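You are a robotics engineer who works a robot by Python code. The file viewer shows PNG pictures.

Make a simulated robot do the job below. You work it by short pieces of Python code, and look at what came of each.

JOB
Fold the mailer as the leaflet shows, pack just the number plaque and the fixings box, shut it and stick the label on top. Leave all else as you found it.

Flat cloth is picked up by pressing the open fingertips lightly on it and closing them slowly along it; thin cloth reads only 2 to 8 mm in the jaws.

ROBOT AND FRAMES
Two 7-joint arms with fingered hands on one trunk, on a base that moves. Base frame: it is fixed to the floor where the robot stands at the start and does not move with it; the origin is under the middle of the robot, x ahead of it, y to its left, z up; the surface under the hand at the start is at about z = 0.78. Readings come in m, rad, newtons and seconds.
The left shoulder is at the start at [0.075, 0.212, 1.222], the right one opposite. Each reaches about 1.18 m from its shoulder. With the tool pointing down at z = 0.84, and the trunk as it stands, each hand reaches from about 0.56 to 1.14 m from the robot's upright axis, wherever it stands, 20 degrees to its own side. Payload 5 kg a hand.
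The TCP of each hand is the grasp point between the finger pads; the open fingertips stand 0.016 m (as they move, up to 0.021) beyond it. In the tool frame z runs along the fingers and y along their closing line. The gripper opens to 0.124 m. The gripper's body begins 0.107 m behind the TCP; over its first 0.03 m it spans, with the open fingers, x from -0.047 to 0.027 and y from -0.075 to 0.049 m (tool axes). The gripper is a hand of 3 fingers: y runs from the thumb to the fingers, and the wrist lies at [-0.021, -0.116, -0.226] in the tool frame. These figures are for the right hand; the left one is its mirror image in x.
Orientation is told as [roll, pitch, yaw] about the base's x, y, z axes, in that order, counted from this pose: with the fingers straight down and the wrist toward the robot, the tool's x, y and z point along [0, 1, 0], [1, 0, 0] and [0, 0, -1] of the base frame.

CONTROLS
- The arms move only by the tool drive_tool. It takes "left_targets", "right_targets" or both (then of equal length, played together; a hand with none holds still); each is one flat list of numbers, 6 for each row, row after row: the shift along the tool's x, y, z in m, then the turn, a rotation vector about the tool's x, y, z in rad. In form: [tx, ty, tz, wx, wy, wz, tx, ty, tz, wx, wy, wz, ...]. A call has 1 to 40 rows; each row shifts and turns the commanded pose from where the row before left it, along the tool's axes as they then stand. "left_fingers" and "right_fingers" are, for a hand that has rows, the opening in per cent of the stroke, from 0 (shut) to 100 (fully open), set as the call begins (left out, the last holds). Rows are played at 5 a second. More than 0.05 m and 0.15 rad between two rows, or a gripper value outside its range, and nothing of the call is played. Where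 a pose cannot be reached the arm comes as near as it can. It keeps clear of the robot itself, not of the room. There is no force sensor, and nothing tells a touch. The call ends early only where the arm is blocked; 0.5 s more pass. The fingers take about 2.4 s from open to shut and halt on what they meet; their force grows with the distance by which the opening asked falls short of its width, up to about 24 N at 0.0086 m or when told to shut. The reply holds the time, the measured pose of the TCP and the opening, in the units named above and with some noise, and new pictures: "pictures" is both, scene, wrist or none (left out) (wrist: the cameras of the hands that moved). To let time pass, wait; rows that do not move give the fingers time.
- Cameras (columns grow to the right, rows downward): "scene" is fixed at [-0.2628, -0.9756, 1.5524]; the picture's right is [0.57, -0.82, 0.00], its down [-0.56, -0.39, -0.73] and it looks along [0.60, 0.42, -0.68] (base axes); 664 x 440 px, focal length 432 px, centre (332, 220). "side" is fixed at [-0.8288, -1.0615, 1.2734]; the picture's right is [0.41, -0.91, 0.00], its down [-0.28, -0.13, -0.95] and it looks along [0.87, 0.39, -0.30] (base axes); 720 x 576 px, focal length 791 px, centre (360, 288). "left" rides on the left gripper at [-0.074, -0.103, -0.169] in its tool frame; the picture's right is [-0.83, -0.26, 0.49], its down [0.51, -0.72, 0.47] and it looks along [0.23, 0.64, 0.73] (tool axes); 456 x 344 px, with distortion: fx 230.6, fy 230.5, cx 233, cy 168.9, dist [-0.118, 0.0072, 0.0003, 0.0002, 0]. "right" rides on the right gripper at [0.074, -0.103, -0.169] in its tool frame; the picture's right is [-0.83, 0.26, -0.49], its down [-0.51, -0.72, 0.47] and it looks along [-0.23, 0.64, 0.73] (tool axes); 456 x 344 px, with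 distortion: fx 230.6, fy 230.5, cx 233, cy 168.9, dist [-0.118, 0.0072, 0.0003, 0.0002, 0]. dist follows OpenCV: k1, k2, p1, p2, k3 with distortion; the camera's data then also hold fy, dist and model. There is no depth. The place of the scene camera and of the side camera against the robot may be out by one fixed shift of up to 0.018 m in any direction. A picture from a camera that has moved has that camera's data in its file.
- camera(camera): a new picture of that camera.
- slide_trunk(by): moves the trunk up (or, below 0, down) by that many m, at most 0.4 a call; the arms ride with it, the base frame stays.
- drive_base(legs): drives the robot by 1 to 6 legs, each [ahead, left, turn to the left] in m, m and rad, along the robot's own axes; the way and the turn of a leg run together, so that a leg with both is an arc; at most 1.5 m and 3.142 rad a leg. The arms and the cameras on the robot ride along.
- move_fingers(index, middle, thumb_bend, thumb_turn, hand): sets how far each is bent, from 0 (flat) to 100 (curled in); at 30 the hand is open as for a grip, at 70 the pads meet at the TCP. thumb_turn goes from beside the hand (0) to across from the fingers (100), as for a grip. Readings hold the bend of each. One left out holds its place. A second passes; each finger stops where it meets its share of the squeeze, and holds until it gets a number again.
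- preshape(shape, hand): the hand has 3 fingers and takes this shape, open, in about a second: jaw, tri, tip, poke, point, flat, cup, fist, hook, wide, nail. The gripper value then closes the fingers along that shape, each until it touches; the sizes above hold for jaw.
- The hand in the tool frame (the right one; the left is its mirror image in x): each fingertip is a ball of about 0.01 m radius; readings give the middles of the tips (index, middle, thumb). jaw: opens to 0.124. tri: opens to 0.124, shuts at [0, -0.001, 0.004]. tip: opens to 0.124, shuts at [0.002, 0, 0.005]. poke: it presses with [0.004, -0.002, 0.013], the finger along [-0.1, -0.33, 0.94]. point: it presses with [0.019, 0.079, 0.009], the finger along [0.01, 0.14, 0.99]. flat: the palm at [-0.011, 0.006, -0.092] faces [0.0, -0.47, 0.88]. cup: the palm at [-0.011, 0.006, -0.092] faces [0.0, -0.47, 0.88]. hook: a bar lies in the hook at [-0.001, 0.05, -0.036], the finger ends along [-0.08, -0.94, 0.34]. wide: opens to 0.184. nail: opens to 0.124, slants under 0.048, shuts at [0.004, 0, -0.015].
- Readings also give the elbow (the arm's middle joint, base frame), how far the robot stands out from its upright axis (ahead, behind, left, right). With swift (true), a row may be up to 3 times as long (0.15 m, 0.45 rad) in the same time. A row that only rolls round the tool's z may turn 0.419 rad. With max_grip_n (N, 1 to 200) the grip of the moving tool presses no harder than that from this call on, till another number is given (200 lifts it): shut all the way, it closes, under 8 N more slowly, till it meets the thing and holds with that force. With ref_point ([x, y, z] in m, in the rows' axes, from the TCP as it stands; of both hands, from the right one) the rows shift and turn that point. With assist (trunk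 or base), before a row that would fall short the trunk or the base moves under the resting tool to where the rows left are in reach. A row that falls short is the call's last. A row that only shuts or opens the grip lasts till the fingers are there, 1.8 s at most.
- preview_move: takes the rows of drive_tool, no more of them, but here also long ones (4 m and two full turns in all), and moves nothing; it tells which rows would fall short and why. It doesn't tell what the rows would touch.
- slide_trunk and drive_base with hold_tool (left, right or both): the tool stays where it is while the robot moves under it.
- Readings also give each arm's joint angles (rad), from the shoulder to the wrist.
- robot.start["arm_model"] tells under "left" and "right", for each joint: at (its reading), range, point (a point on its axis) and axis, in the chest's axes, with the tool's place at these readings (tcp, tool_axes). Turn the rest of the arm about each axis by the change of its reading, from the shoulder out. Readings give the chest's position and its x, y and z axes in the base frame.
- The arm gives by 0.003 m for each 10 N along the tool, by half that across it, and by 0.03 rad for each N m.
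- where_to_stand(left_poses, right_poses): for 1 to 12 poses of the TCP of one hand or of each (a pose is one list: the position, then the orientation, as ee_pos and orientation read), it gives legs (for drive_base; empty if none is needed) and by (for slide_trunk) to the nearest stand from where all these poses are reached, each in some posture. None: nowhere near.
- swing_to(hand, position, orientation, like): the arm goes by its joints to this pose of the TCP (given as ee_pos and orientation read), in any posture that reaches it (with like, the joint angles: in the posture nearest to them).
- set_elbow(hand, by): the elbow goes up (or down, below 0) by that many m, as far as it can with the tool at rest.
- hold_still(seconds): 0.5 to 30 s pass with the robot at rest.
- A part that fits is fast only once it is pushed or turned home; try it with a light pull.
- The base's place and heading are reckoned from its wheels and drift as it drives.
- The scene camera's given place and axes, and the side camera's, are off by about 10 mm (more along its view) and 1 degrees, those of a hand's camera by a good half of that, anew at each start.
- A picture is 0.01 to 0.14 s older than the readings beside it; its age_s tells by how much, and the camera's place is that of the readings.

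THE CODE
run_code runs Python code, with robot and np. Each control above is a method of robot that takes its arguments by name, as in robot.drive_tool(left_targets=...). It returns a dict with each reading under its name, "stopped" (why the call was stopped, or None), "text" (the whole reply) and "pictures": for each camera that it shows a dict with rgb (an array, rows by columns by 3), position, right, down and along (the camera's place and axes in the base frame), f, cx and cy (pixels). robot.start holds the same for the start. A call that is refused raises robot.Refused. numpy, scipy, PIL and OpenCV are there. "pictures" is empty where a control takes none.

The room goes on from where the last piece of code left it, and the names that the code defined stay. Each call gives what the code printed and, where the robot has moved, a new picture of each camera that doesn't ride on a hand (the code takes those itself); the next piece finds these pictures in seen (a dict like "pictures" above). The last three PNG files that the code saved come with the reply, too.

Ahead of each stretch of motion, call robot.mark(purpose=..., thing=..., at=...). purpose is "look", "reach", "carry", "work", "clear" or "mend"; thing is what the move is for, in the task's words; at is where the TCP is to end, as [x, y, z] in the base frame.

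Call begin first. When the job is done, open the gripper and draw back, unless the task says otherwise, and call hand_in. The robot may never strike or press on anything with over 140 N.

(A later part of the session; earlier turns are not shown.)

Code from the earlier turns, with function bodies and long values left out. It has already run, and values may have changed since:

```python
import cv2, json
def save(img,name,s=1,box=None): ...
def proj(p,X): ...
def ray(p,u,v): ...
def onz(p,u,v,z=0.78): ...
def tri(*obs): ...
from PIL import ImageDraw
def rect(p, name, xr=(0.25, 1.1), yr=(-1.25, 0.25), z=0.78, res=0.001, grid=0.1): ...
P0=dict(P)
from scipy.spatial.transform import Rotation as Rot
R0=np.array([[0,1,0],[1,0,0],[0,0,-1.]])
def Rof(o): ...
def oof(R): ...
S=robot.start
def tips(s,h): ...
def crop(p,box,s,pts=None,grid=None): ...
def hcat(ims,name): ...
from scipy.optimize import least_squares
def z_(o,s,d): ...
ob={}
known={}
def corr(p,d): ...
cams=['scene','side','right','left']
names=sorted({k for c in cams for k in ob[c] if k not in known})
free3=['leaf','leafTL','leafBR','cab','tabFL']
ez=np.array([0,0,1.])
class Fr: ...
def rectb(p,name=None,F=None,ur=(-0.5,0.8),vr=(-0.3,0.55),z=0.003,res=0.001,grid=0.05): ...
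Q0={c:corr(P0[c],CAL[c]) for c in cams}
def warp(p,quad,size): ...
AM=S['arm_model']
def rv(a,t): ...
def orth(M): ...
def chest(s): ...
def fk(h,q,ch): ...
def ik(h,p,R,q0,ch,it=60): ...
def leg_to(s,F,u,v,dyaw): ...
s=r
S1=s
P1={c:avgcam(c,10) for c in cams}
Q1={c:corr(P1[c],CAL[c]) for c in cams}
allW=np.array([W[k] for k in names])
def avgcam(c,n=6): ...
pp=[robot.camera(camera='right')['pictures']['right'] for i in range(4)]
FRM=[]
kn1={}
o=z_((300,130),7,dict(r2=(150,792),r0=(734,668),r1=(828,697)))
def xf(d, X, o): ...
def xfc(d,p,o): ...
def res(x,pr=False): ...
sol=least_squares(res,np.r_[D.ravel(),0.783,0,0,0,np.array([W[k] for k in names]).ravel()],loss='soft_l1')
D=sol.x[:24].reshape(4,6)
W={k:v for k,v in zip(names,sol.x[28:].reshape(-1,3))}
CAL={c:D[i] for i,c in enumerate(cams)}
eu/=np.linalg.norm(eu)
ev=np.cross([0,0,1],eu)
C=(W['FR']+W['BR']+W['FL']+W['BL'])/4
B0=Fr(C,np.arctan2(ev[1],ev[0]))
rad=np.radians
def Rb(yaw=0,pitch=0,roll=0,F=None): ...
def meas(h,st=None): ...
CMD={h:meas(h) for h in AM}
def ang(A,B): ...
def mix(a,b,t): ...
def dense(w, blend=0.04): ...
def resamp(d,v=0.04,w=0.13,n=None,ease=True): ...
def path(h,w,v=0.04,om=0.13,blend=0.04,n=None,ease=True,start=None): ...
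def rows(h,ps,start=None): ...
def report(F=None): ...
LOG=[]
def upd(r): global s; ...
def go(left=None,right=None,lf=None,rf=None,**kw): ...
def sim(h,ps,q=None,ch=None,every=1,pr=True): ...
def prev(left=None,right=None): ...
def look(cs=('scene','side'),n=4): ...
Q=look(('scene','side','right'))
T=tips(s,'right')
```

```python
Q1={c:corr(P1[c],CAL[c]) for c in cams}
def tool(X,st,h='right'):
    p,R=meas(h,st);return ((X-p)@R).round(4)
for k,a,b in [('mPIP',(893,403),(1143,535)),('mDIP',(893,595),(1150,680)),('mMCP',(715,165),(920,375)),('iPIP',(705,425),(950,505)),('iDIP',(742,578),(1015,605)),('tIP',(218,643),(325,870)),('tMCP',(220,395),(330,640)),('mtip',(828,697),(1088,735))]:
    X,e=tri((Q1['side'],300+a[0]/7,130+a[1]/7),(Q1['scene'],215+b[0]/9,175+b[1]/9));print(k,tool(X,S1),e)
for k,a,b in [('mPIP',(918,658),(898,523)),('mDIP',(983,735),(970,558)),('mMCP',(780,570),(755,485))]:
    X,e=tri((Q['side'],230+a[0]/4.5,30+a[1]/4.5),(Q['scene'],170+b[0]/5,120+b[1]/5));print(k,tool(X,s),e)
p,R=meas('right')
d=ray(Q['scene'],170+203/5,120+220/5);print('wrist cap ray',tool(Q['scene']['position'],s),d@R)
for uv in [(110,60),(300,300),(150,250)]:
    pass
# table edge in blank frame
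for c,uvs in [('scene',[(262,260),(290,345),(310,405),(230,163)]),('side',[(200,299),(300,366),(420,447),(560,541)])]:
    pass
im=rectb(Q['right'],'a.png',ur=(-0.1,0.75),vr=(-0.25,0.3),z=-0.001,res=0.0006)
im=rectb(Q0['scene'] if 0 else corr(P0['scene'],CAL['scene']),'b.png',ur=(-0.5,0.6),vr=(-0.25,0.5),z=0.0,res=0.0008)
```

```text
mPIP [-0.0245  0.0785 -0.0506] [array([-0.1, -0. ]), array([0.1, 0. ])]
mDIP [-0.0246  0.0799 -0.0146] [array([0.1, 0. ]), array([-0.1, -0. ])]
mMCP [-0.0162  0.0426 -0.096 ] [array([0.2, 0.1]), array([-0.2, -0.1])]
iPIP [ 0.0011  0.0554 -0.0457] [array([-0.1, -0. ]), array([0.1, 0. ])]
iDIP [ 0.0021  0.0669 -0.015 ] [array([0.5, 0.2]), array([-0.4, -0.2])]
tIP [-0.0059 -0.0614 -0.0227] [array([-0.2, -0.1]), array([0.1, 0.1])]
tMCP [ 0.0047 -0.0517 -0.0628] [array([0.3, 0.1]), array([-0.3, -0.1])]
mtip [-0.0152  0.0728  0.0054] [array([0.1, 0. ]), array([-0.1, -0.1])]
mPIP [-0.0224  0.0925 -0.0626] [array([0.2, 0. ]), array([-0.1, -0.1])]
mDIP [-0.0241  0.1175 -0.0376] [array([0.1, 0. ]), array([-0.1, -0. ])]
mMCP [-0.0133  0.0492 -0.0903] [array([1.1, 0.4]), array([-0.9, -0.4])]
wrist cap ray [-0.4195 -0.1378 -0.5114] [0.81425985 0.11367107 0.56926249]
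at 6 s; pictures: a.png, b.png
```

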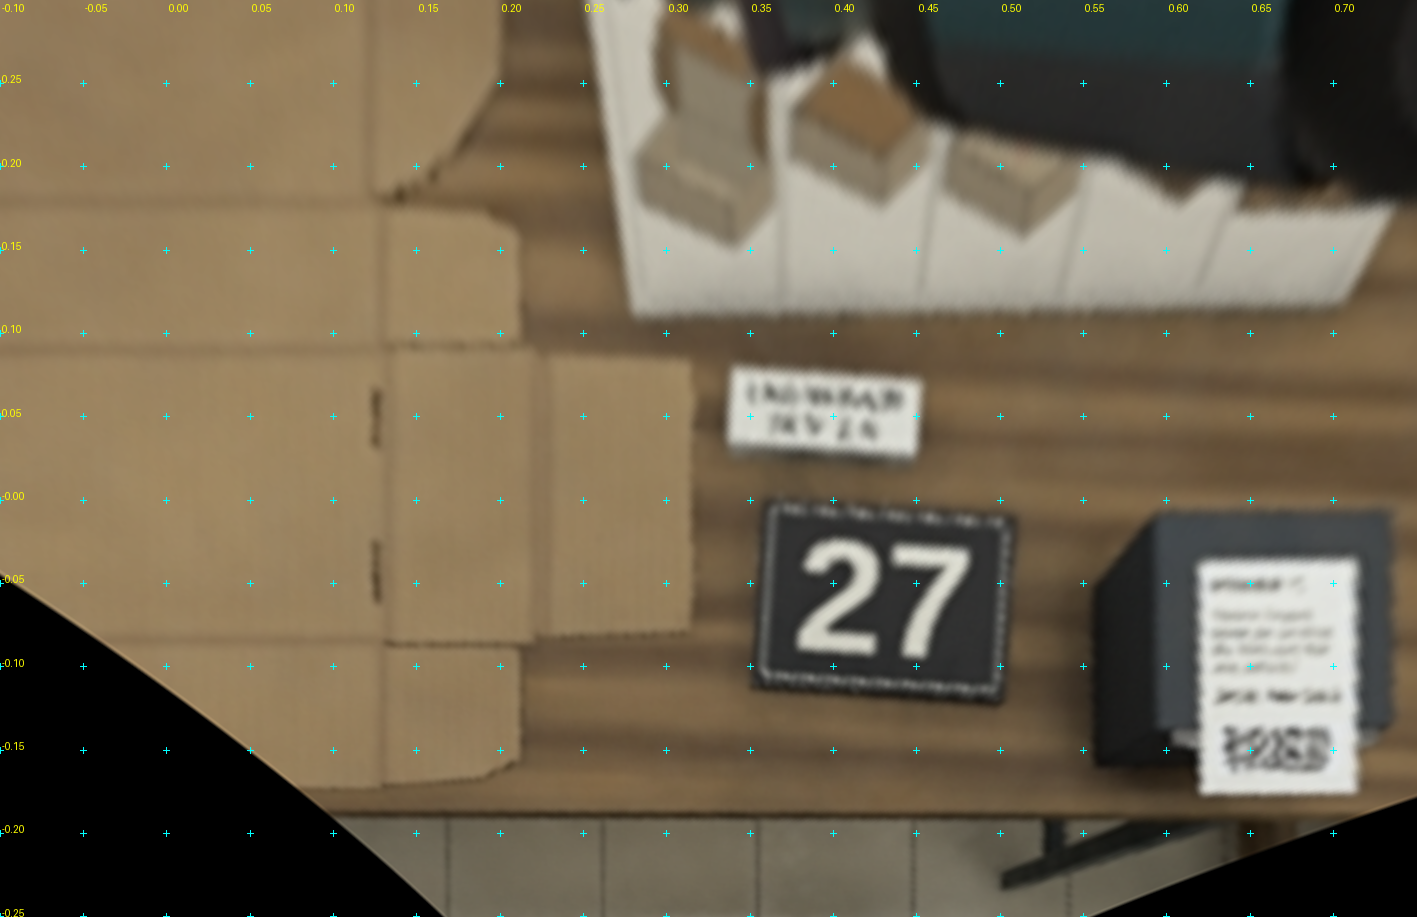

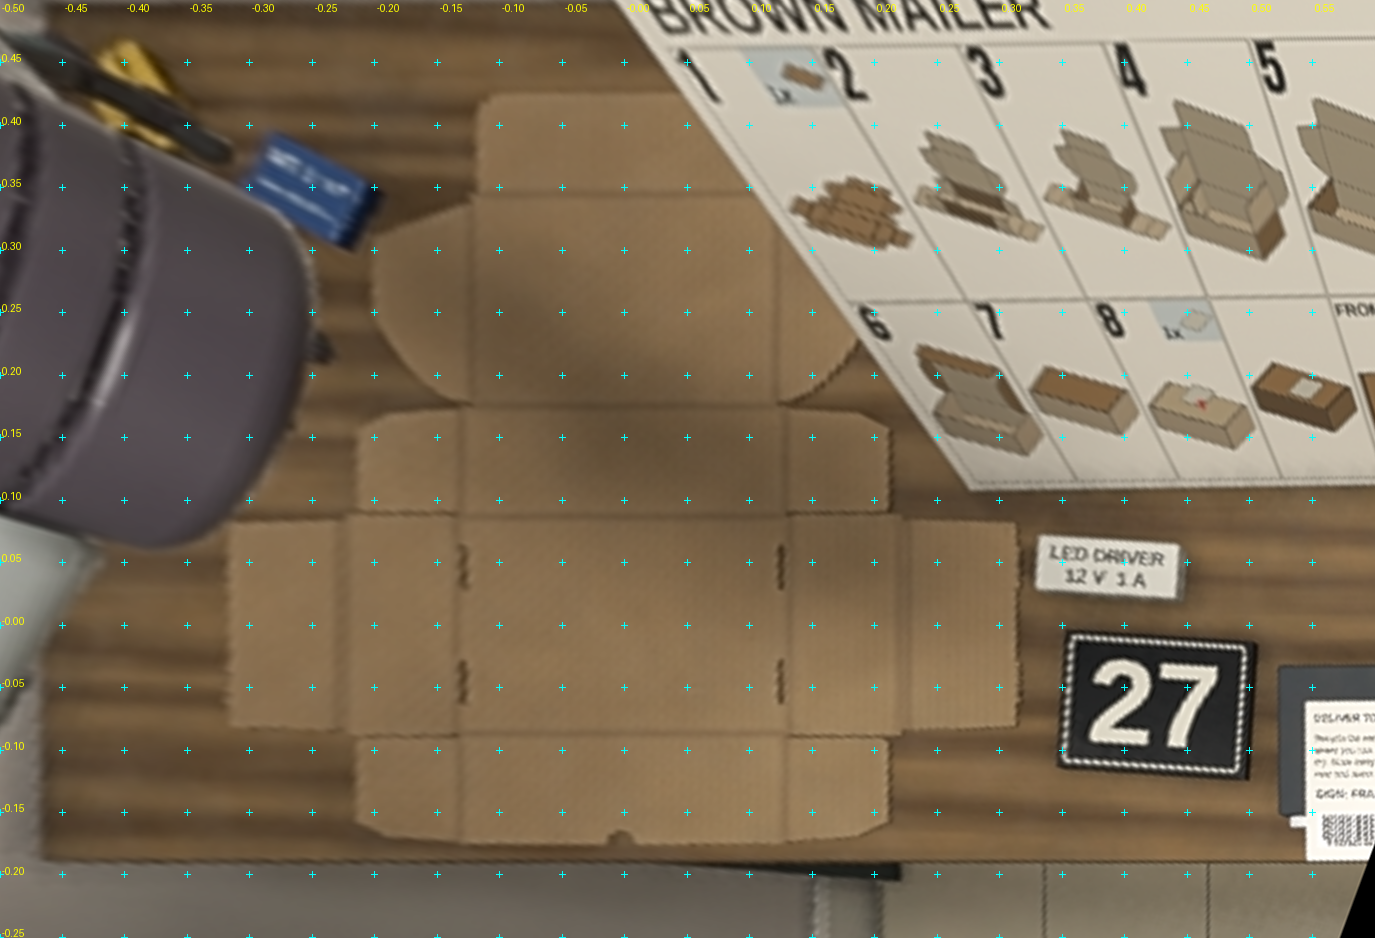

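```python
ZT=0.0015 # top of the board in blank frames
def mir(pts,su=1,sv=1): return [(su*a,sv*b) for a,b in pts]
ear=[(0.130,0.091),(0.211,0.091),(0.211,0.157),(0.19,0.168),(0.130,0.173)]
lfl=[(0.122,0.177),(0.145,0.183),(0.17,0.205),(0.188,0.232),(0.202,0.258),(0.202,0.308),(0.122,0.337)]
PAN={'base':(None,None,None,[(-.131,-.088),(.131,-.088),(.131,.088),(-.131,.088)]),
 'front':('base',(0,-.088),(-1,0),[(-.13,-.088),(.13,-.088),(.13,-.174),(-.13,-.174)]),
 'back':('base',(0,.088),(1,0),[(-.13,.088),(.13,.088),(.13,.175),(-.13,.175)]),
 'lid':('back',(0,.175),(1,0),[(-.122,.175),(.122,.175),(.122,.343),(-.122,.343)]),
 'tuck':('lid',(0,.343),(1,0),[(-.118,.343),(.118,.343),(.118,.412),(.105,.424),(-.105,.424),(-.118,.412)])}
for n_,g in (('R',1),('L',-1)):
    PAN['ef'+n_]=('front',(g*.130,0),(0,-g),mir(ear,g,-1)); PAN['eb'+n_]=('back',(g*.130,0),(0,-g),mir(ear,g,1))
    PAN['lf'+n_]=('lid',(g*.122,0),(0,-g),mir(lfl,g))
    PAN['so'+n_]=('base',(g*.132,0),(0,-g),mir([(.132,-.088),(.22,-.088),(.22,.088),(.132,.088)],g))
    PAN['st'+n_]=('so'+n_,(g*.22,0),(0,-g),mir([(.22,-.084),(.231,-.084),(.231,.084),(.22,.084)],g))
    PAN['si'+n_]=('st'+n_,(g*.231,0),(0,-g),mir([(.231,-.083),(.313,-.080),(.313,.080),(.231,.083)],g))
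def panT(k,A):
    par,hp,ax,_=PAN[k]
    if par is None:
        R=rv([1,0,0],rad(A.get('tilt',0)));c=np.array([0,A.get('edge',0),-0.001]);return R,c-R@c
    R,t=panT(par,A);Ri=rv([ax[0],ax[1],0],rad(A.get(k,0)));c=np.array([hp[0],hp[1],ZT])
    return R@Ri,t+R@(c-Ri@c)
def ppt(k,A,uv,dz=0):
    R,t=panT(k,A);return R@np.array([uv[0],uv[1],ZT+dz])+t
def ppoly(k,A): return np.array([ppt(k,A,x) for x in PAN[k][3]])
def over(p,F,A,box=None,sc=2,pts=None,keys=None):
    box=box or (0,0,p['rgb'].shape[1],p['rgb'].shape[0]);im=crop(p,box,sc,pts);d=ImageDraw.Draw(im)
    for k in keys or PAN:
        X=F.w(ppoly(k,A));X=np.vstack([X,X[:1]])
        for a,b in zip(X[:-1],X[1:]):
            uv=proj(p,np.linspace(a,b,8))
            if np.abs(uv).max()<3000: d.line([tuple(x) for x in (uv-box[:2])*sc],fill=(0,255,255))
    return im
def chain(pts,rs,n=3):
    o=[]
    for a,b,ra,rb in zip(pts[:-1],pts[1:],rs[:-1],rs[1:]):
        for t in np.linspace(0,1,n,endpoint=False): o.append(list(np.array(a)*(1-t)+np.array(b)*t)+[ra*(1-t)+rb*t])
    return o+[list(pts[-1])+[rs[-1]]]
BODY=chain([(-.021,.03,-.10),(-.021,-.02,-.13),(-.021,-.05,-.15)],[.016,.02,.03])+chain([(.008,.025,-.097),(.005,-.02,-.125),(-.005,-.045,-.14)],[.016,.02,.025])+[[-.021,-.07,-.165,.042],[-.021,-.09,-.19,.042],[-.021,-.116,-.2255,.062],[.074,-.103,-.169,.018],[.04,-.09,-.172,.008]]
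def hand(shape,h='right',tp=None):
    J={'flat':dict(m=[(-.014,.038,-.099),(-.014,.0925,-.0626),(-.0145,.1175,-.0376),(-.0147,.1294,-.0213)],i=[(.013,.03,-.092),(.014,.075,-.061),(.015,.102,-.041),(.0158,.1171,-.0282)],t=[(.008,-.04,-.125),(.04,.005,-.095),(.052,.042,-.072),(.0582,.0659,-.057)]),
       'open':dict(m=[(-.014,.038,-.099),(-.015,.0785,-.0506),(-.0155,.08,-.0146),(-.016,.072,.005)],i=[(.013,.03,-.092),(.010,.0554,-.0457),(.0095,.0669,-.015),(.009,.071,.004)],t=[(.005,-.045,-.125),(.004,-.0517,-.063),(.002,-.0614,-.0227),(0,-.072,.002)]),
       'shut':dict(m=[(-.014,.038,-.099),(-.015,.042,-.038),(-.0155,.026,-.008),(-.016,.01,.005)],i=[(.013,.03,-.092),(.010,.027,-.04),(.009,.018,-.012),(.008,.01,.005)],t=[(.005,-.045,-.125),(.004,-.033,-.063),(.002,-.018,-.023),(0,-.011,.004)])}
    if isinstance(shape,str): j=J[shape]
    else: j={k:list(np.array(J['shut'][k])*(1-shape)+np.array(J['open'][k])*shape) for k in 'mit'}
    o=np.array(chain(j['m'],[.012,.0125,.0115,.01])+chain(j['i'],[.012,.012,.011,.01])+chain(j['t'],[.02,.015,.013,.0105])+BODY)
    if h=='left': o[:,0]*=-1
    return o
def pdist(X,k,A):
    R,t=panT(k,A);L=(X-t)@R;poly=np.array(PAN[k][3],np.float32)
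    d2=np.array([max(0,-cv2.pointPolygonTest(poly*1000,(float(x*1000),float(y*1000)),True))/1000 for x,y in L[:,:2]])
    dz=L[:,2]-(ZT-0.00125)
    return np.hypot(d2,np.maximum(np.abs(dz)-0.00125,0)),dz
def clear(H,pose,F,A,keys=None,thr=0.01):
    X=F.l(pose[0]+H[:,:3]@pose[1].T);o={}
    for k in keys or PAN:
        d,dz=pdist(X,k,A);c=d-H[:,3];i=c.argmin()
        if c[i]<thr: o[k]=(round(c[i]*1000),int(i),'in' if dz[i]>0 else 'out')
    Xb=B0.l(F.w(X));tb=np.hypot(np.maximum(-0.189-Xb[:,1],0),np.maximum(Xb[:,2]+0.001,0))-H[:,3]
    if tb.min()<thr:o['table']=(round(tb.min()*1000),int(tb.argmin()))
    if (Xb[:,0]-H[:,3]).min()<-0.44:o['wall']=round(((Xb[:,0]-H[:,3]).min()+0.465)*1000)
    return o
def at(F,pt,R,tp): return (F.w(pt)-R@np.array(tp),R)
DR=0.162
B1=Fr(B0.w([0,-DR,0]),B0.yaw);EDGE=-0.189+DR
HF=hand('flat');iT=np.array([.0158,.1171,-.0282]);mT=np.array([-.0147,.1294,-.0213])
def wallpt(k,A,u,r,off=0.0125): # ball centre on the outer face
    v=(0.088+r)*(1 if k=='back' else -1);return ppt(k,A,(u,v),-off)
def Rw(yaw,pitch,rollu): return rv(B0.u,rad(rollu))@Rb(yaw,pitch)
ch2=(chest(s)[0]+B0.v*0.02-ez*0.055,chest(s)[1]@rv([0,1,0],rad(7)))
q=None
for th,yw_,pi_,ro in [(25,90,20,12),(40,95,18,25),(55,105,14,28),(70,115,10,22),(90,124,5,10),(115,124,0,10)]:
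    A={'back':th};R=Rw(yw_,pi_,ro);po=at(B1,wallpt('back',A,0.112,0.07),R,iT)
    print(th,clear(HF,po,B1,A));q=sim('right',[po],q,ch2)
```

```text
25 {'back': (-7, 16, 'out'), 'lid': (-7, 5, 'out'), 'ebR': (-12, 14, 'in'), 'lfR': (-12, 4, 'in')}
0 e0.044 q [-1.15  2.57  0.48  1.11  0.65  0.81  0.57] marg 0.00 el [ 0.46 -0.33  0.49] wr [ 0.39 -0.03  0.17]
40 {'back': (-8, 16, 'out'), 'lid': (-8, 5, 'out'), 'ebR': (-11, 14, 'in'), 'lfR': (-12, 4, 'out')}
0 e0.014 q [-1.15  2.57  0.52  1.09  0.62  0.79  0.38] marg 0.00 el [ 0.46 -0.32  0.49] wr [ 0.39 -0.02  0.18]
55 {'back': (-6, 16, 'out'), 'lid': (-5, 4, 'out'), 'ebR': (-9, 15, 'out'), 'lfR': (-12, 2, 'in')}
0 e0.000 q [-1.13  2.57  0.61  1.07  0.29  0.79  0.52] marg 0.00 el [ 0.45 -0.32  0.5 ] wr [0.37 0.01 0.22]
70 {'back': (-2, 16, 'out'), 'lid': (0, 16, 'out'), 'ebR': (-1, 28, 'in'), 'lfR': (-3, 13, 'out')}
0 e0.002 q [-1.15  2.57  0.79  1.01 -0.16  0.91  0.82] marg 0.00 el [ 0.45 -0.32  0.5 ] wr [0.34 0.04 0.26]
90 {'back': (0, 19, 'out'), 'lid': (7, 17, 'out'), 'ebR': (2, 29, 'out'), 'lfR': (8, 17, 'out')}
0 e0.029 q [-1.15  2.57  0.89  1.03 -0.42  1.07  1.  ] marg 0.00 el [ 0.45 -0.32  0.5 ] wr [0.31 0.04 0.29]
115 {'back': (0, 19, 'out'), 'lid': (9, 18, 'out'), 'ebR': (9, 18, 'out')}
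0 e0.000 q [-1.14  2.57  0.9   1.09 -0.53  1.05  1.1 ] marg 0.00 el [ 0.45 -0.32  0.51] wr [0.28 0.03 0.29]
at 6 s; pictures: none, as the robot has not moved
```

```python
RL=Rb(0,0,-10)
print(B0.l(B0.o+RL@[0.0147,0.05,0.005]),B0.l(B0.o+RL@[-0.009,0.05,0.004]))
pl=path('left',[(B0.w([-0.05,-0.28,0.11]),Rb(0,5,-10)),(B0.w([-0.005,-0.025,0.075]),RL),(B0.w([-0.005,-0.025,0.03]),RL)],v=0.045,blend=0.08)
print(len(pl));q=sim('left',pl,every=2);prev(left=pl)
sim('left',path('left',[(B0.w([-0.005,-0.187,0.015]),RL),(B0.w([-0.005,-0.187,0.015]),rv(B0.u,rad(18))@RL)],start=pl[-1]),q,every=3);
```

```text
[-0.01360843  0.05       -0.00747667] [ 0.00955786  0.05       -0.0023764 ]
14
0 e0.000 q [-0.55 -0.2  -0.18  2.46 -0.1  -0.78  0.12] marg 0.05 el [-0.02 -1.13  0.22] wr [-0.08 -0.7   0.22]
2 e0.000 q [-0.25 -0.2  -0.17  2.42 -0.08 -1.09  0.06] marg 0.10 el [-0.03 -1.02  0.14] wr [-0.09 -0.6   0.26]
4 e0.000 q [ 0.03 -0.19 -0.15  2.31 -0.04 -1.32  0.02] marg 0.21 el [-0.05 -0.89  0.1 ] wr [-0.1  -0.5   0.29]
6 e0.000 q [ 0.27 -0.2  -0.13  2.13 -0.02 -1.43 -0.01] marg 0.20 el [-0.06 -0.78  0.1 ] wr [-0.1  -0.4   0.31]
8 e0.000 q [ 0.45 -0.22 -0.11  1.89 -0.03 -1.41  0.01] marg 0.18 el [-0.06 -0.7   0.11] wr [-0.09 -0.3   0.31]
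10 e0.000 q [ 0.62 -0.24 -0.09  1.62 -0.04 -1.34  0.03] marg 0.16 el [-0.07 -0.62  0.14] wr [-0.08 -0.21  0.3 ]
12 e0.000 q [ 0.75 -0.25 -0.07  1.35 -0.04 -1.21  0.05] marg 0.16 el [-0.07 -0.57  0.17] wr [-0.07 -0.14  0.27]
13 e0.000 q [ 0.74 -0.24 -0.07  1.33 -0.04 -1.18  0.05] marg 0.16 el [-0.07 -0.58  0.17] wr [-0.07 -0.14  0.25]
every row is in reach
left fingertips at the last pose, as now bent (base frame): [[0.449, -0.439, 0.808], [0.463, -0.42, 0.803], [0.336, -0.351, 0.808]]
0 e0.000 q [ 0.69 -0.24 -0.08  1.39 -0.04 -1.2   0.04] marg 0.16 el [-0.07 -0.6   0.16] wr [-0.07 -0.16  0.25]
3 e0.000 q [ 0.46 -0.24 -0.11  1.69 -0.05 -1.28  0.02] marg 0.16 el [-0.06 -0.69  0.12] wr [-0.07 -0.27  0.24]
6 e0.000 q [ 0.26 -0.2  -0.16  1.85 -0.01 -0.96 -0.02] marg 0.20 el [-0.06 -0.79  0.1 ] wr [-0.07 -0.36  0.19]
7 e0.000 q [ 0.24 -0.19 -0.17  1.85 -0.   -0.9  -0.03] marg 0.21 el [-0.06 -0.8   0.1 ] wr [-0.07 -0.36  0.19]
at 6 s; pictures: scene, side
```

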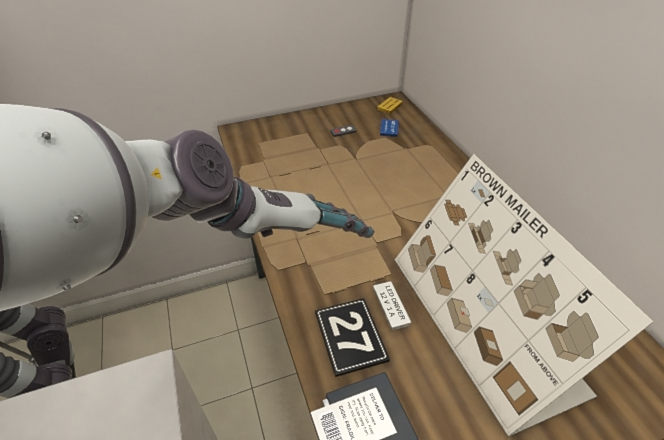

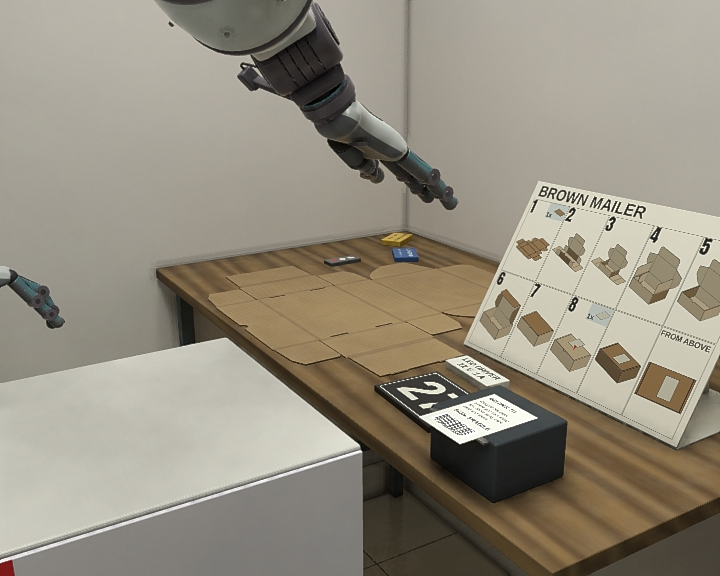

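```python
RL=Rb(0,0,12)
def mark(purpose,thing,p): robot.mark(purpose=purpose,thing=thing,at=[round(float(x),4) for x in p])
pl=path('left',[(B0.w([-0.05,-0.28,0.11]),Rb(0,5,4)),(B0.w([-0.005,-0.025,0.075]),RL),(B0.w([-0.005,-0.025,0.028]),RL)],v=0.045,blend=0.08)
mark('reach','mailer',B0.w([-0.005,-0.025,0.014]))
go(left=pl,lf=65);report();print(s['left_fingertips'])
Q=look(cams)
hcat([over(Q['left'],B0,{},sc=2,pts=tips(s,'left')),over(Q['right'],B0,{},sc=2,pts=tips(s,'left'))],'a.png')
crop(Q['side'],(180,150,420,350),5,tips(s,'left')).save('b.png')
```

```text
STOPPED stopped in row 1 (left hand): the arm was blocked; the commanded pose is now the measured one
>> left joints allow a turn about the tool's z of: [5.76, -0.873]
>> stopped in row 1 (left hand): the arm was blocked; the commanded pose is now the measured one
left tcp [-0.0465 -0.5475  0.0349] err [ -41.5 -522.5    6.9] rot [ 0.301 -0.444  0.261] w 0.1237 elbow [-0.39 -1.04  0.2 ] q [-0.23, 0.628, -0.74, 2.463, -0.663, -1.107, 1.333]
   tips [[-0.0595, -0.4786, 0.0499], [-0.0832, -0.4833, 0.0423], [-0.0235, -0.6124, 0.0175]] [30.0, 30.0, 30.0, 97.0]
right tcp [ 0.4248 -0.1708  0.2613] err [ 0.1  0.6 -1.4] rot [0.002 0.003 0.004] w 0.0 elbow [ 0.69 -0.6   0.69] q [-0.325, 1.913, 0.223, 2.044, 1.065, -0.632, 0.995]
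   tips [[0.3936, -0.0549, 0.292], [0.4231, -0.0388, 0.285], [0.3661, -0.1084, 0.3187]] [0.0, 0.0, 71.0, 0.0]
[[-0.009, 0.071, 0.0038], [0.0163, 0.0724, 0.005], [-0.0007, -0.071, 0.0016]]
at 9 s; pictures: scene, side, a.png, b.png
```

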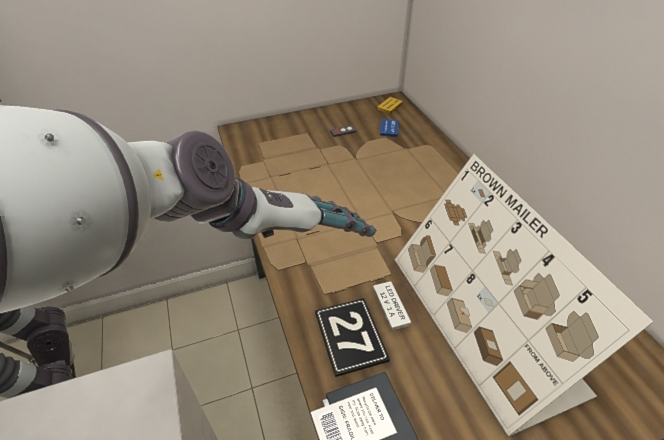

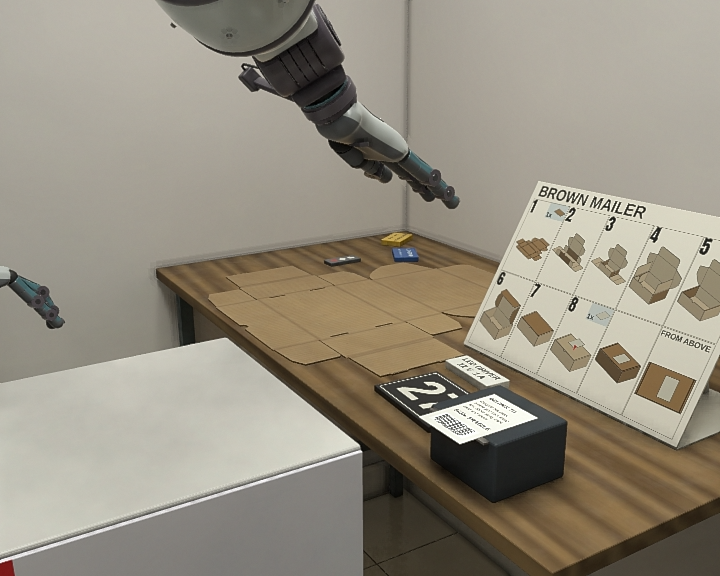

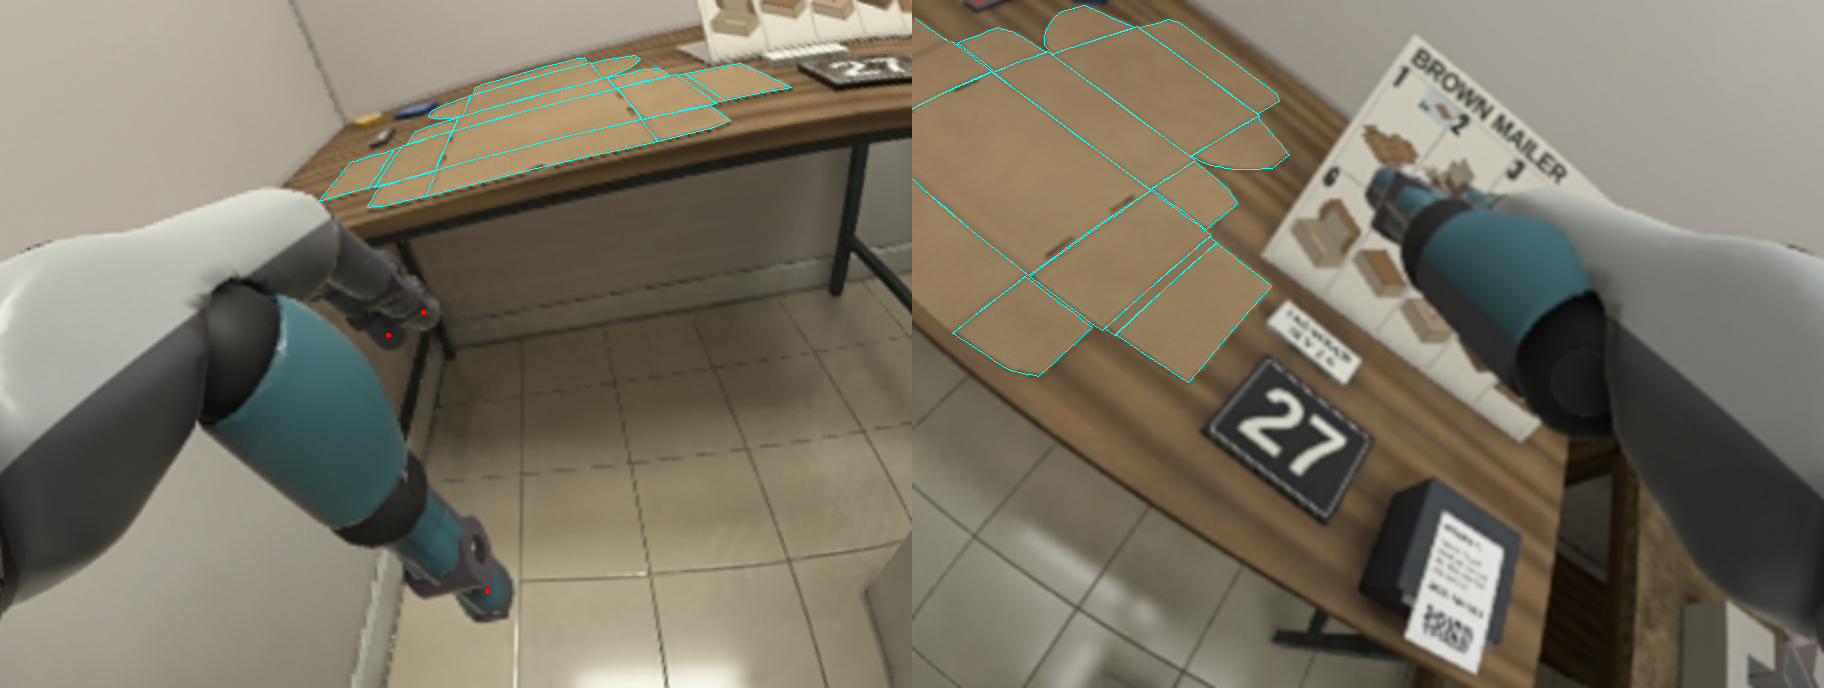

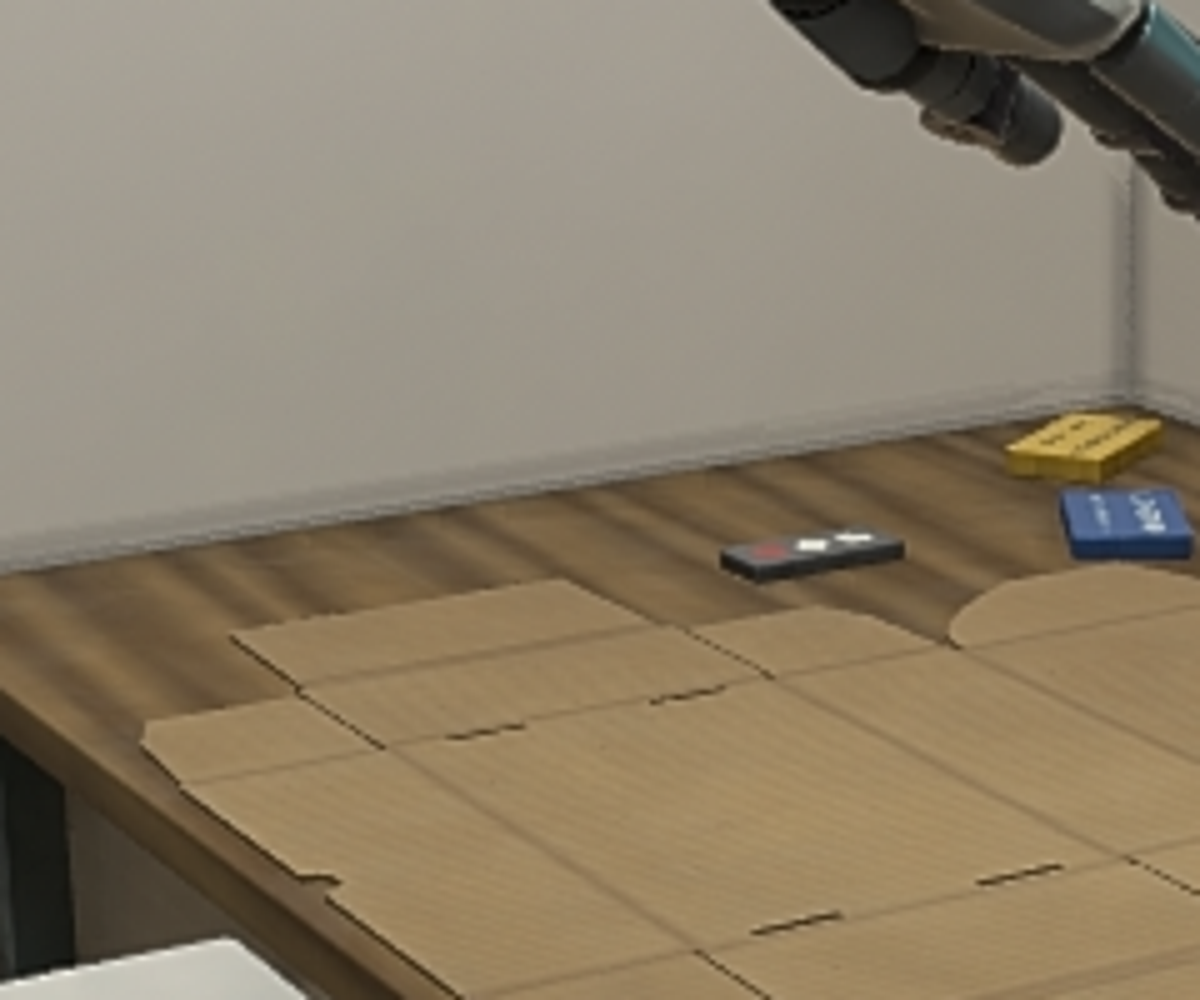

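```python
CMD['left']=meas('left')
print(s['text'])
def family(h,pose,q0,ch=None,n=40,step=0.08):
    ch=ch or chest(s);q,e=ik(h,*pose,q0,ch,200);out=[q];rg=np.array(AM[h]['range'])
    for sg in (1,-1):
        qq=q.copy();pv=None
        for i in range(n):
            P_,R_,pts,ax=fk(h,qq,ch);J=np.vstack([np.cross(ax,P_-pts).T,0.3*ax.T]);nv=np.linalg.svd(J)[2][-1]
            if pv is None: nv=nv*np.sign(nv[1])*sg
            elif nv@pv<0: nv=-nv
            pv=nv;q2=qq+nv*step
            if (q2<rg[:,0]).any() or (q2>rg[:,1]).any(): break
            qq,e=ik(h,*pose,q2,ch)
            if e>1e-3: break
            out=out+[qq] if sg>0 else [qq]+out
    return out
def showfam(h,pose,q0,every=4,**k):
    fam=family(h,pose,q0,**k)
    for i,q in enumerate(fam):
        if i%every==0: print(i,q.round(2),'el',B0.l(fk(h,q,chest(s))[2][3]).round(2))
    return fam
tg=(B0.w([-0.005,-0.025,0.05]),RL)
fam=showfam('left',tg,[0.74,0.1,-0.07,1.33,0,-1.18,0.05],n=30)
```

```text
clock: 9.0
left_ee_pos: [-0.0132, -0.0641, 0.8149]
left_orientation: [-0.278, -0.229, -0.269]
left_gripper_width: 0.1237
left_shape: jaw
left_bend: [30.0, 30.0, 30.0, 97.0]
left_fingertips: [[-0.009, 0.071, 0.0038], [0.0163, 0.0724, 0.005], [-0.0007, -0.071, 0.0016]]
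left_joint angles: [-0.23, 0.628, -0.74, 2.463, -0.663, -1.107, 1.333]
left_elbow: [-0.2251, 0.4981, 0.9783]
right_ee_pos: [0.0353, -0.6655, 1.0413]
right_orientation: [0.002, 0.001, -0.464]
right_gripper_width: 0.0
right_shape: flat
right_bend: [0.0, 0.0, 71.0, 0.0]
right_fingertips: [[0.016, 0.1189, -0.0308], [-0.0154, 0.1311, -0.0239], [0.0502, 0.0694, -0.0574]]
right_joint angles: [-0.325, 1.913, 0.223, 2.044, 1.065, -0.632, 0.995]
right_elbow: [-0.4728, -0.6453, 1.4675]
left joints allow a turn about the tool's z of: [5.76, -0.873]
trunk travel left (down, up): [-0.527, 0.036]
robot x, y, heading: [-0.3203, 0.0151, -0.461]
stands out: [0.765, 0.26, 0.565, 0.754]
chest position: [-0.304, 0.0089, 1.3485]
chest axes: [[0.8636, -0.4341, -0.2563], [0.4494, 0.8933, 0.0012], [0.2285, -0.1163, 0.9666]]
stopped in row 1 (left hand): the arm was blocked; the commanded pose is now the measured one
0 [ 0.75 -0.39 -0.06  1.31 -0.52 -1.19 -0.03] el [-0.   -0.58  0.19]
4 [ 0.78 -0.25 -0.25  1.31 -0.38 -1.26  0.12] el [-0.06 -0.57  0.18]
8 [ 0.82 -0.12 -0.44  1.31 -0.24 -1.31  0.27] el [-0.12 -0.55  0.18]
12 [ 0.9   0.   -0.63  1.31 -0.09 -1.33  0.43] el [-0.18 -0.53  0.2 ]
16 [ 0.99  0.11 -0.83  1.31  0.06 -1.33  0.58] el [-0.22 -0.51  0.22]
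20 [ 1.1   0.19 -1.03  1.31  0.2  -1.32  0.73] el [-0.26 -0.48  0.26]
24 [ 1.22  0.24 -1.24  1.31  0.34 -1.28  0.87] el [-0.29 -0.46  0.3 ]
28 [ 1.35  0.27 -1.45  1.31  0.47 -1.22  1.01] el [-0.3  -0.43  0.35]
32 [ 1.48  0.27 -1.67  1.31  0.59 -1.15  1.14] el [-0.31 -0.41  0.4 ]
36 [ 1.62  0.25 -1.89  1.31  0.71 -1.07  1.26] el [-0.3  -0.39  0.45]
at 9 s; pictures: none, as the robot has not moved
```

```python
def simswing(h,q1,H,n=10,F=None,A=None):
    q0=np.array(s[h+'_joint angles'])
    for t in np.linspace(0,1,n):
        p,R,pts,_=fk(h,q0+(q1-q0)*t,chest(s));X=B0.l(p+H[:,:3]@R.T)
        print('%.2f'%t,'tcp',B0.l(p).round(3),'low %.3f'%(X[:,2]-H[:,3]).min(),'el',B0.l(pts[3]).round(2),'wr',B0.l(pts[5]).round(2),clear(H,(p,R),F,A) if F else '')
tg=(B0.w([-0.005,-0.025,0.06]),RL)
qL,e=ik('left',*tg,fam[15],chest(s));print(qL,e)
simswing('left',qL,hand('open','left'))
sim('left',path('left',[(B0.w([-0.005,-0.025,0.015]),RL),(B0.w([-0.005,-0.187,0.015]),RL),(B0.w([-0.005,-0.187,0.015]),rv(B0.u,rad(18))@RL)],start=tg),qL,every=2);
```

```text
[ 0.96836884  0.08280083 -0.77313785  1.32162617  0.02506428 -1.35345888
  0.53592143] 8.52490250649928e-05
0.00 tcp [-0.05  -0.548  0.035] low 0.006 el [-0.4  -1.03  0.2 ] wr [-0.08 -0.73  0.21] 
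0.11 tcp [-0.053 -0.495 -0.005] low -0.034 el [-0.38 -0.99  0.16] wr [-0.07 -0.67  0.18] 
0.22 tcp [-0.056 -0.437 -0.035] low -0.063 el [-0.36 -0.93  0.14] wr [-0.06 -0.61  0.16] 
0.33 tcp [-0.057 -0.376 -0.054] low -0.081 el [-0.34 -0.87  0.12] wr [-0.05 -0.54  0.14] 
0.44 tcp [-0.055 -0.313 -0.062] low -0.087 el [-0.32 -0.81  0.11] wr [-0.04 -0.47  0.14] 
0.56 tcp [-0.051 -0.249 -0.059] low -0.082 el [-0.3  -0.75  0.11] wr [-0.03 -0.4   0.15] 
0.67 tcp [-0.044 -0.187 -0.045] low -0.065 el [-0.28 -0.68  0.13] wr [-0.02 -0.33  0.17] 
0.78 tcp [-0.034 -0.128 -0.02 ] low -0.038 el [-0.26 -0.62  0.15] wr [-0.01 -0.26  0.2 ] 
0.89 tcp [-0.021 -0.073  0.016] low 0.000 el [-0.24 -0.56  0.18] wr [ 0.01 -0.2   0.24] 
1.00 tcp [-0.005 -0.025  0.06 ] low 0.044 el [-0.21 -0.51  0.22] wr [ 0.02 -0.14  0.29] 
0 e0.000 q [ 0.96  0.08 -0.78  1.29  0.01 -1.32  0.55] marg 0.48 el [-0.21 -0.51  0.21] wr [ 0.02 -0.14  0.26]
2 e0.000 q [ 0.85  0.13 -0.8   1.44 -0.02 -1.36  0.59] marg 0.53 el [-0.23 -0.56  0.18] wr [ 0.02 -0.2   0.24]
4 e0.000 q [ 0.75  0.2  -0.82  1.64 -0.06 -1.44  0.62] marg 0.56 el [-0.26 -0.6   0.16] wr [ 0.02 -0.27  0.24]
6 e0.000 q [ 0.64  0.27 -0.87  1.79 -0.24 -1.36  0.73] marg 0.65 el [-0.28 -0.66  0.14] wr [ 0.02 -0.34  0.22]
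8 e0.000 q [ 0.6   0.29 -0.89  1.81 -0.39 -1.26  0.82] marg 0.69 el [-0.29 -0.68  0.13] wr [ 0.02 -0.37  0.19]
at 9 s; pictures: none, as the robot has not moved
```

```python
Qs=corr(P0['scene'],CAL['scene'])
crop(Qs,(0,200,240,410),5).save('a.png')
for uv,z in [((200,385),0.0),((215,372),0.0),((190,392),0.0),((150,355),0.0)]: print(uv,onz(Qs,*uv,z).round(3))
for z in (0.35,0.4,0.45,0.5,0.55): print('knee',onz(Qs,190,290,z).round(3))
for z in (0.7,0.75,0.8,0.85): print('hip',onz(Qs,52,283,z).round(3))
Qn=look(('scene',))['scene']
for z in (0.4,0.45,0.5,0.55,0.6): print('knee now',B0.l(onz(Qn,55,372,z)).round(3))
crop(Qn,(0,270,200,440),5).save('b.png')
for uv in [(170,350),(0,398),(196,438)]: print(B0.l(onz(Qn,*uv,0.95)).round(3))
```

```text
(200, 385) [ 0.024 -0.136  0.   ]
(215, 372) [ 0.092 -0.143 -0.   ]
(190, 392) [-0.016 -0.126  0.   ]
(150, 355) [-0.008  0.118  0.   ]
knee [ 0.167 -0.038  0.35 ]
knee [ 0.149 -0.077  0.4  ]
knee [ 0.13  -0.116  0.45 ]
knee [ 0.112 -0.154  0.5  ]
knee [ 0.093 -0.193  0.55 ]
hip [-0.148 -0.012  0.7  ]
hip [-0.156 -0.068  0.75 ]
hip [-0.163 -0.125  0.8  ]
hip [-0.171 -0.181  0.85 ]
knee now [ 0.032 -0.802 -0.38 ]
knee now [ 0.068 -0.778 -0.33 ]
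knee now [ 0.104 -0.755 -0.28 ]
knee now [ 0.14  -0.731 -0.23 ]
knee now [ 0.175 -0.707 -0.18 ]
[ 0.448 -0.377  0.17 ]
[ 0.441 -0.612  0.17 ]
[ 0.593 -0.357  0.17 ]
at 9 s; pictures: a.png, b.png
```

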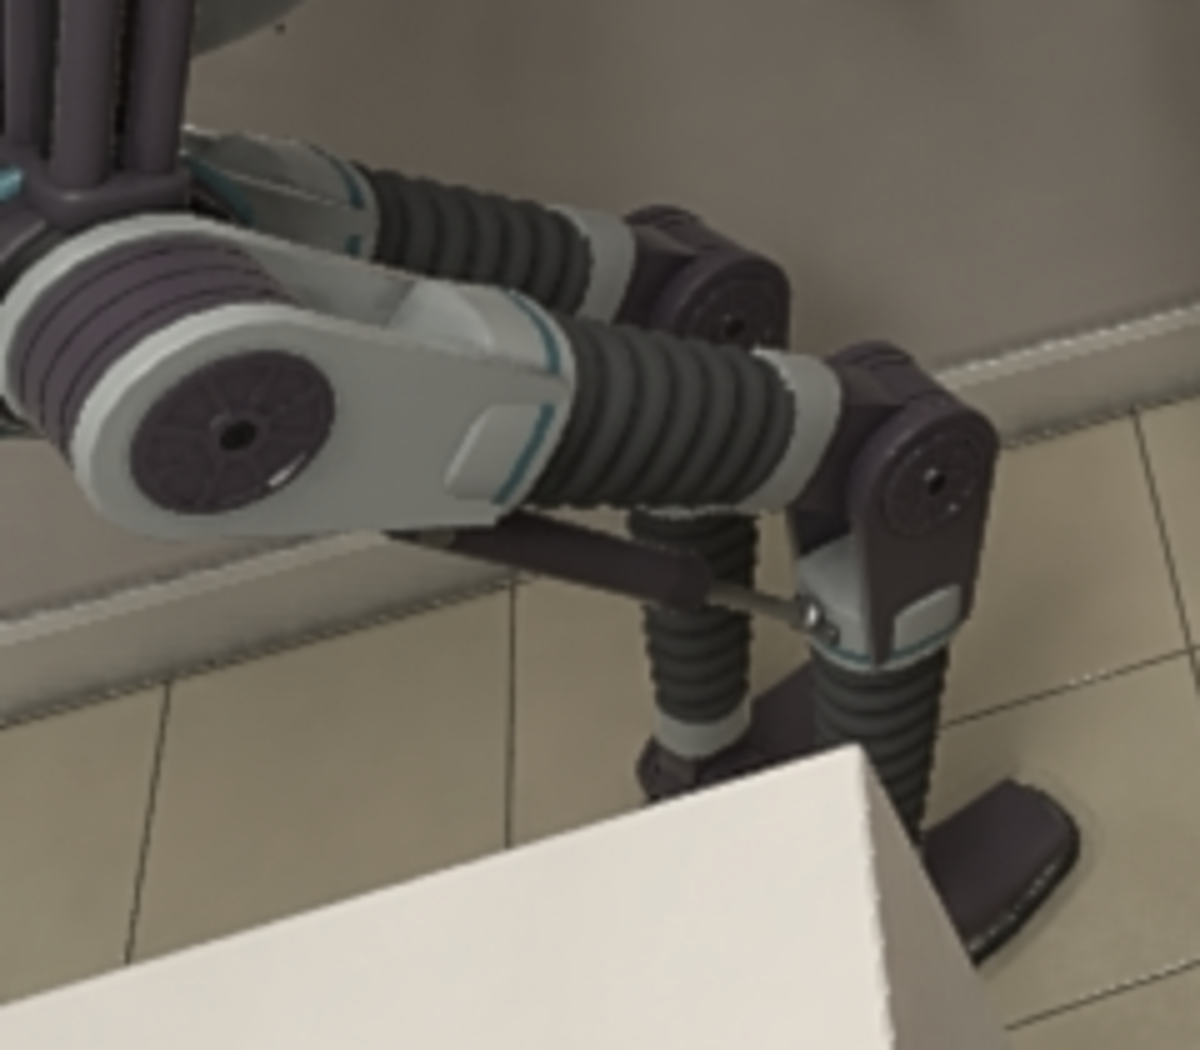

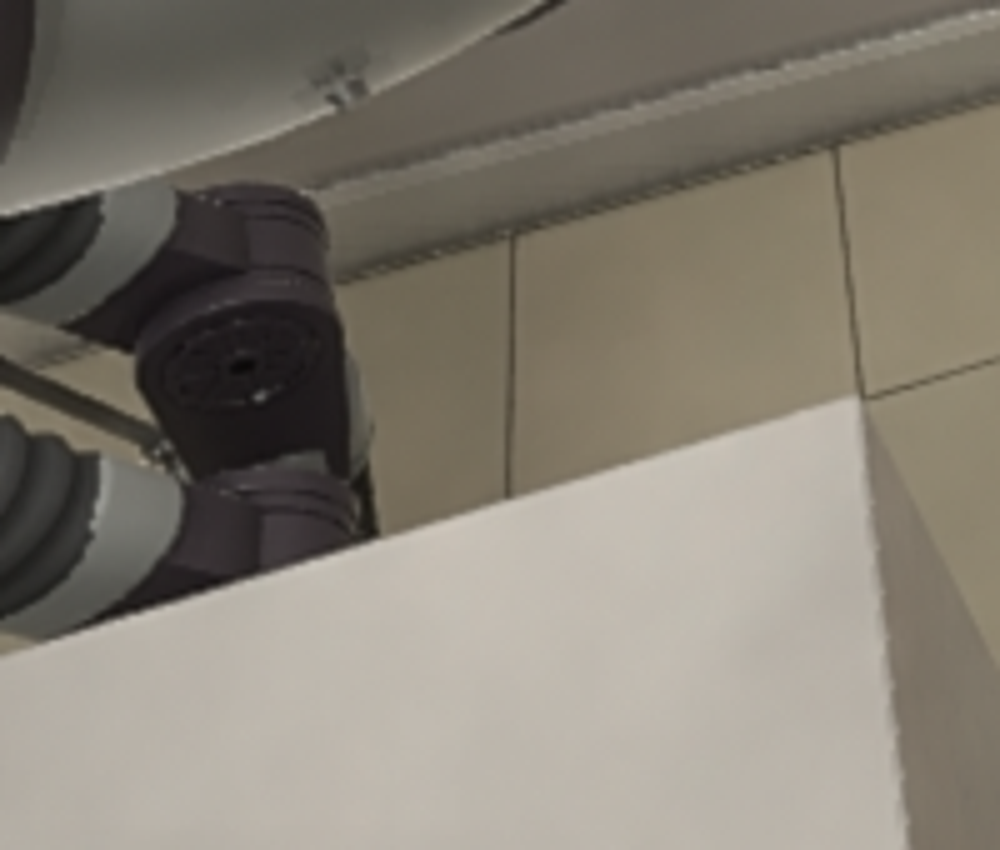

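```python
leg=leg_to(s,B0,0.175,-0.805,s['robot x, y, heading'][2]-B0.yaw);leg[2]=0.0;print(leg)
mark('mend','mailer',B0.w([0.075,-0.505,0.035]))
upd(robot.drive_base(legs=[leg]))
CMD={h:meas(h) for h in AM};report();print(B0.l(list(s['robot x, y, heading'][:2])+[0.78]))
S2=s;P2={c:avgcam(c,6) for c in cams};Q={c:corr(P2[c],CAL[c]) for c in cams}
T=np.vstack([tips(s,'left'),tips(s,'right')])
over(Q['right'],B0,{},(0,0,260,220),5).save('a.png');over(Q['left'],B0,{},(120,0,456,150),4).save('b.png')
crop(Q['side'],(0,100,720,400),2,T).save('c.png')
```

```text
[0.025723711129436336, -0.11976904584757044, 0.0]
left tcp [ 0.0665 -0.5076  0.0353] err [0. 0. 0.] rot [0. 0. 0.] w 0.1237 elbow [-0.28 -0.99  0.2 ] q [-0.234, 0.621, -0.738, 2.461, -0.668, -1.11, 1.333]
   tips [[0.053, -0.4388, 0.0504], [0.0292, -0.4436, 0.0428], [0.09, -0.5722, 0.0177]] [30.0, 30.0, 30.0, 97.0]
right tcp [ 0.541  -0.1297  0.2626] err [0. 0. 0.] rot [0. 0. 0.] w 0.0 elbow [ 0.81 -0.57  0.68] q [-0.325, 1.913, 0.223, 2.046, 1.065, -0.632, 0.995]
   tips [[0.5095, -0.0139, 0.2933], [0.539, 0.0024, 0.2863], [0.4822, -0.0674, 0.32]] [0.0, 0.0, 71.0, 0.0]
[ 0.17476881 -0.80378039  0.        ]
at 11 s; pictures: scene, side, a.png, b.png, c.png
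```

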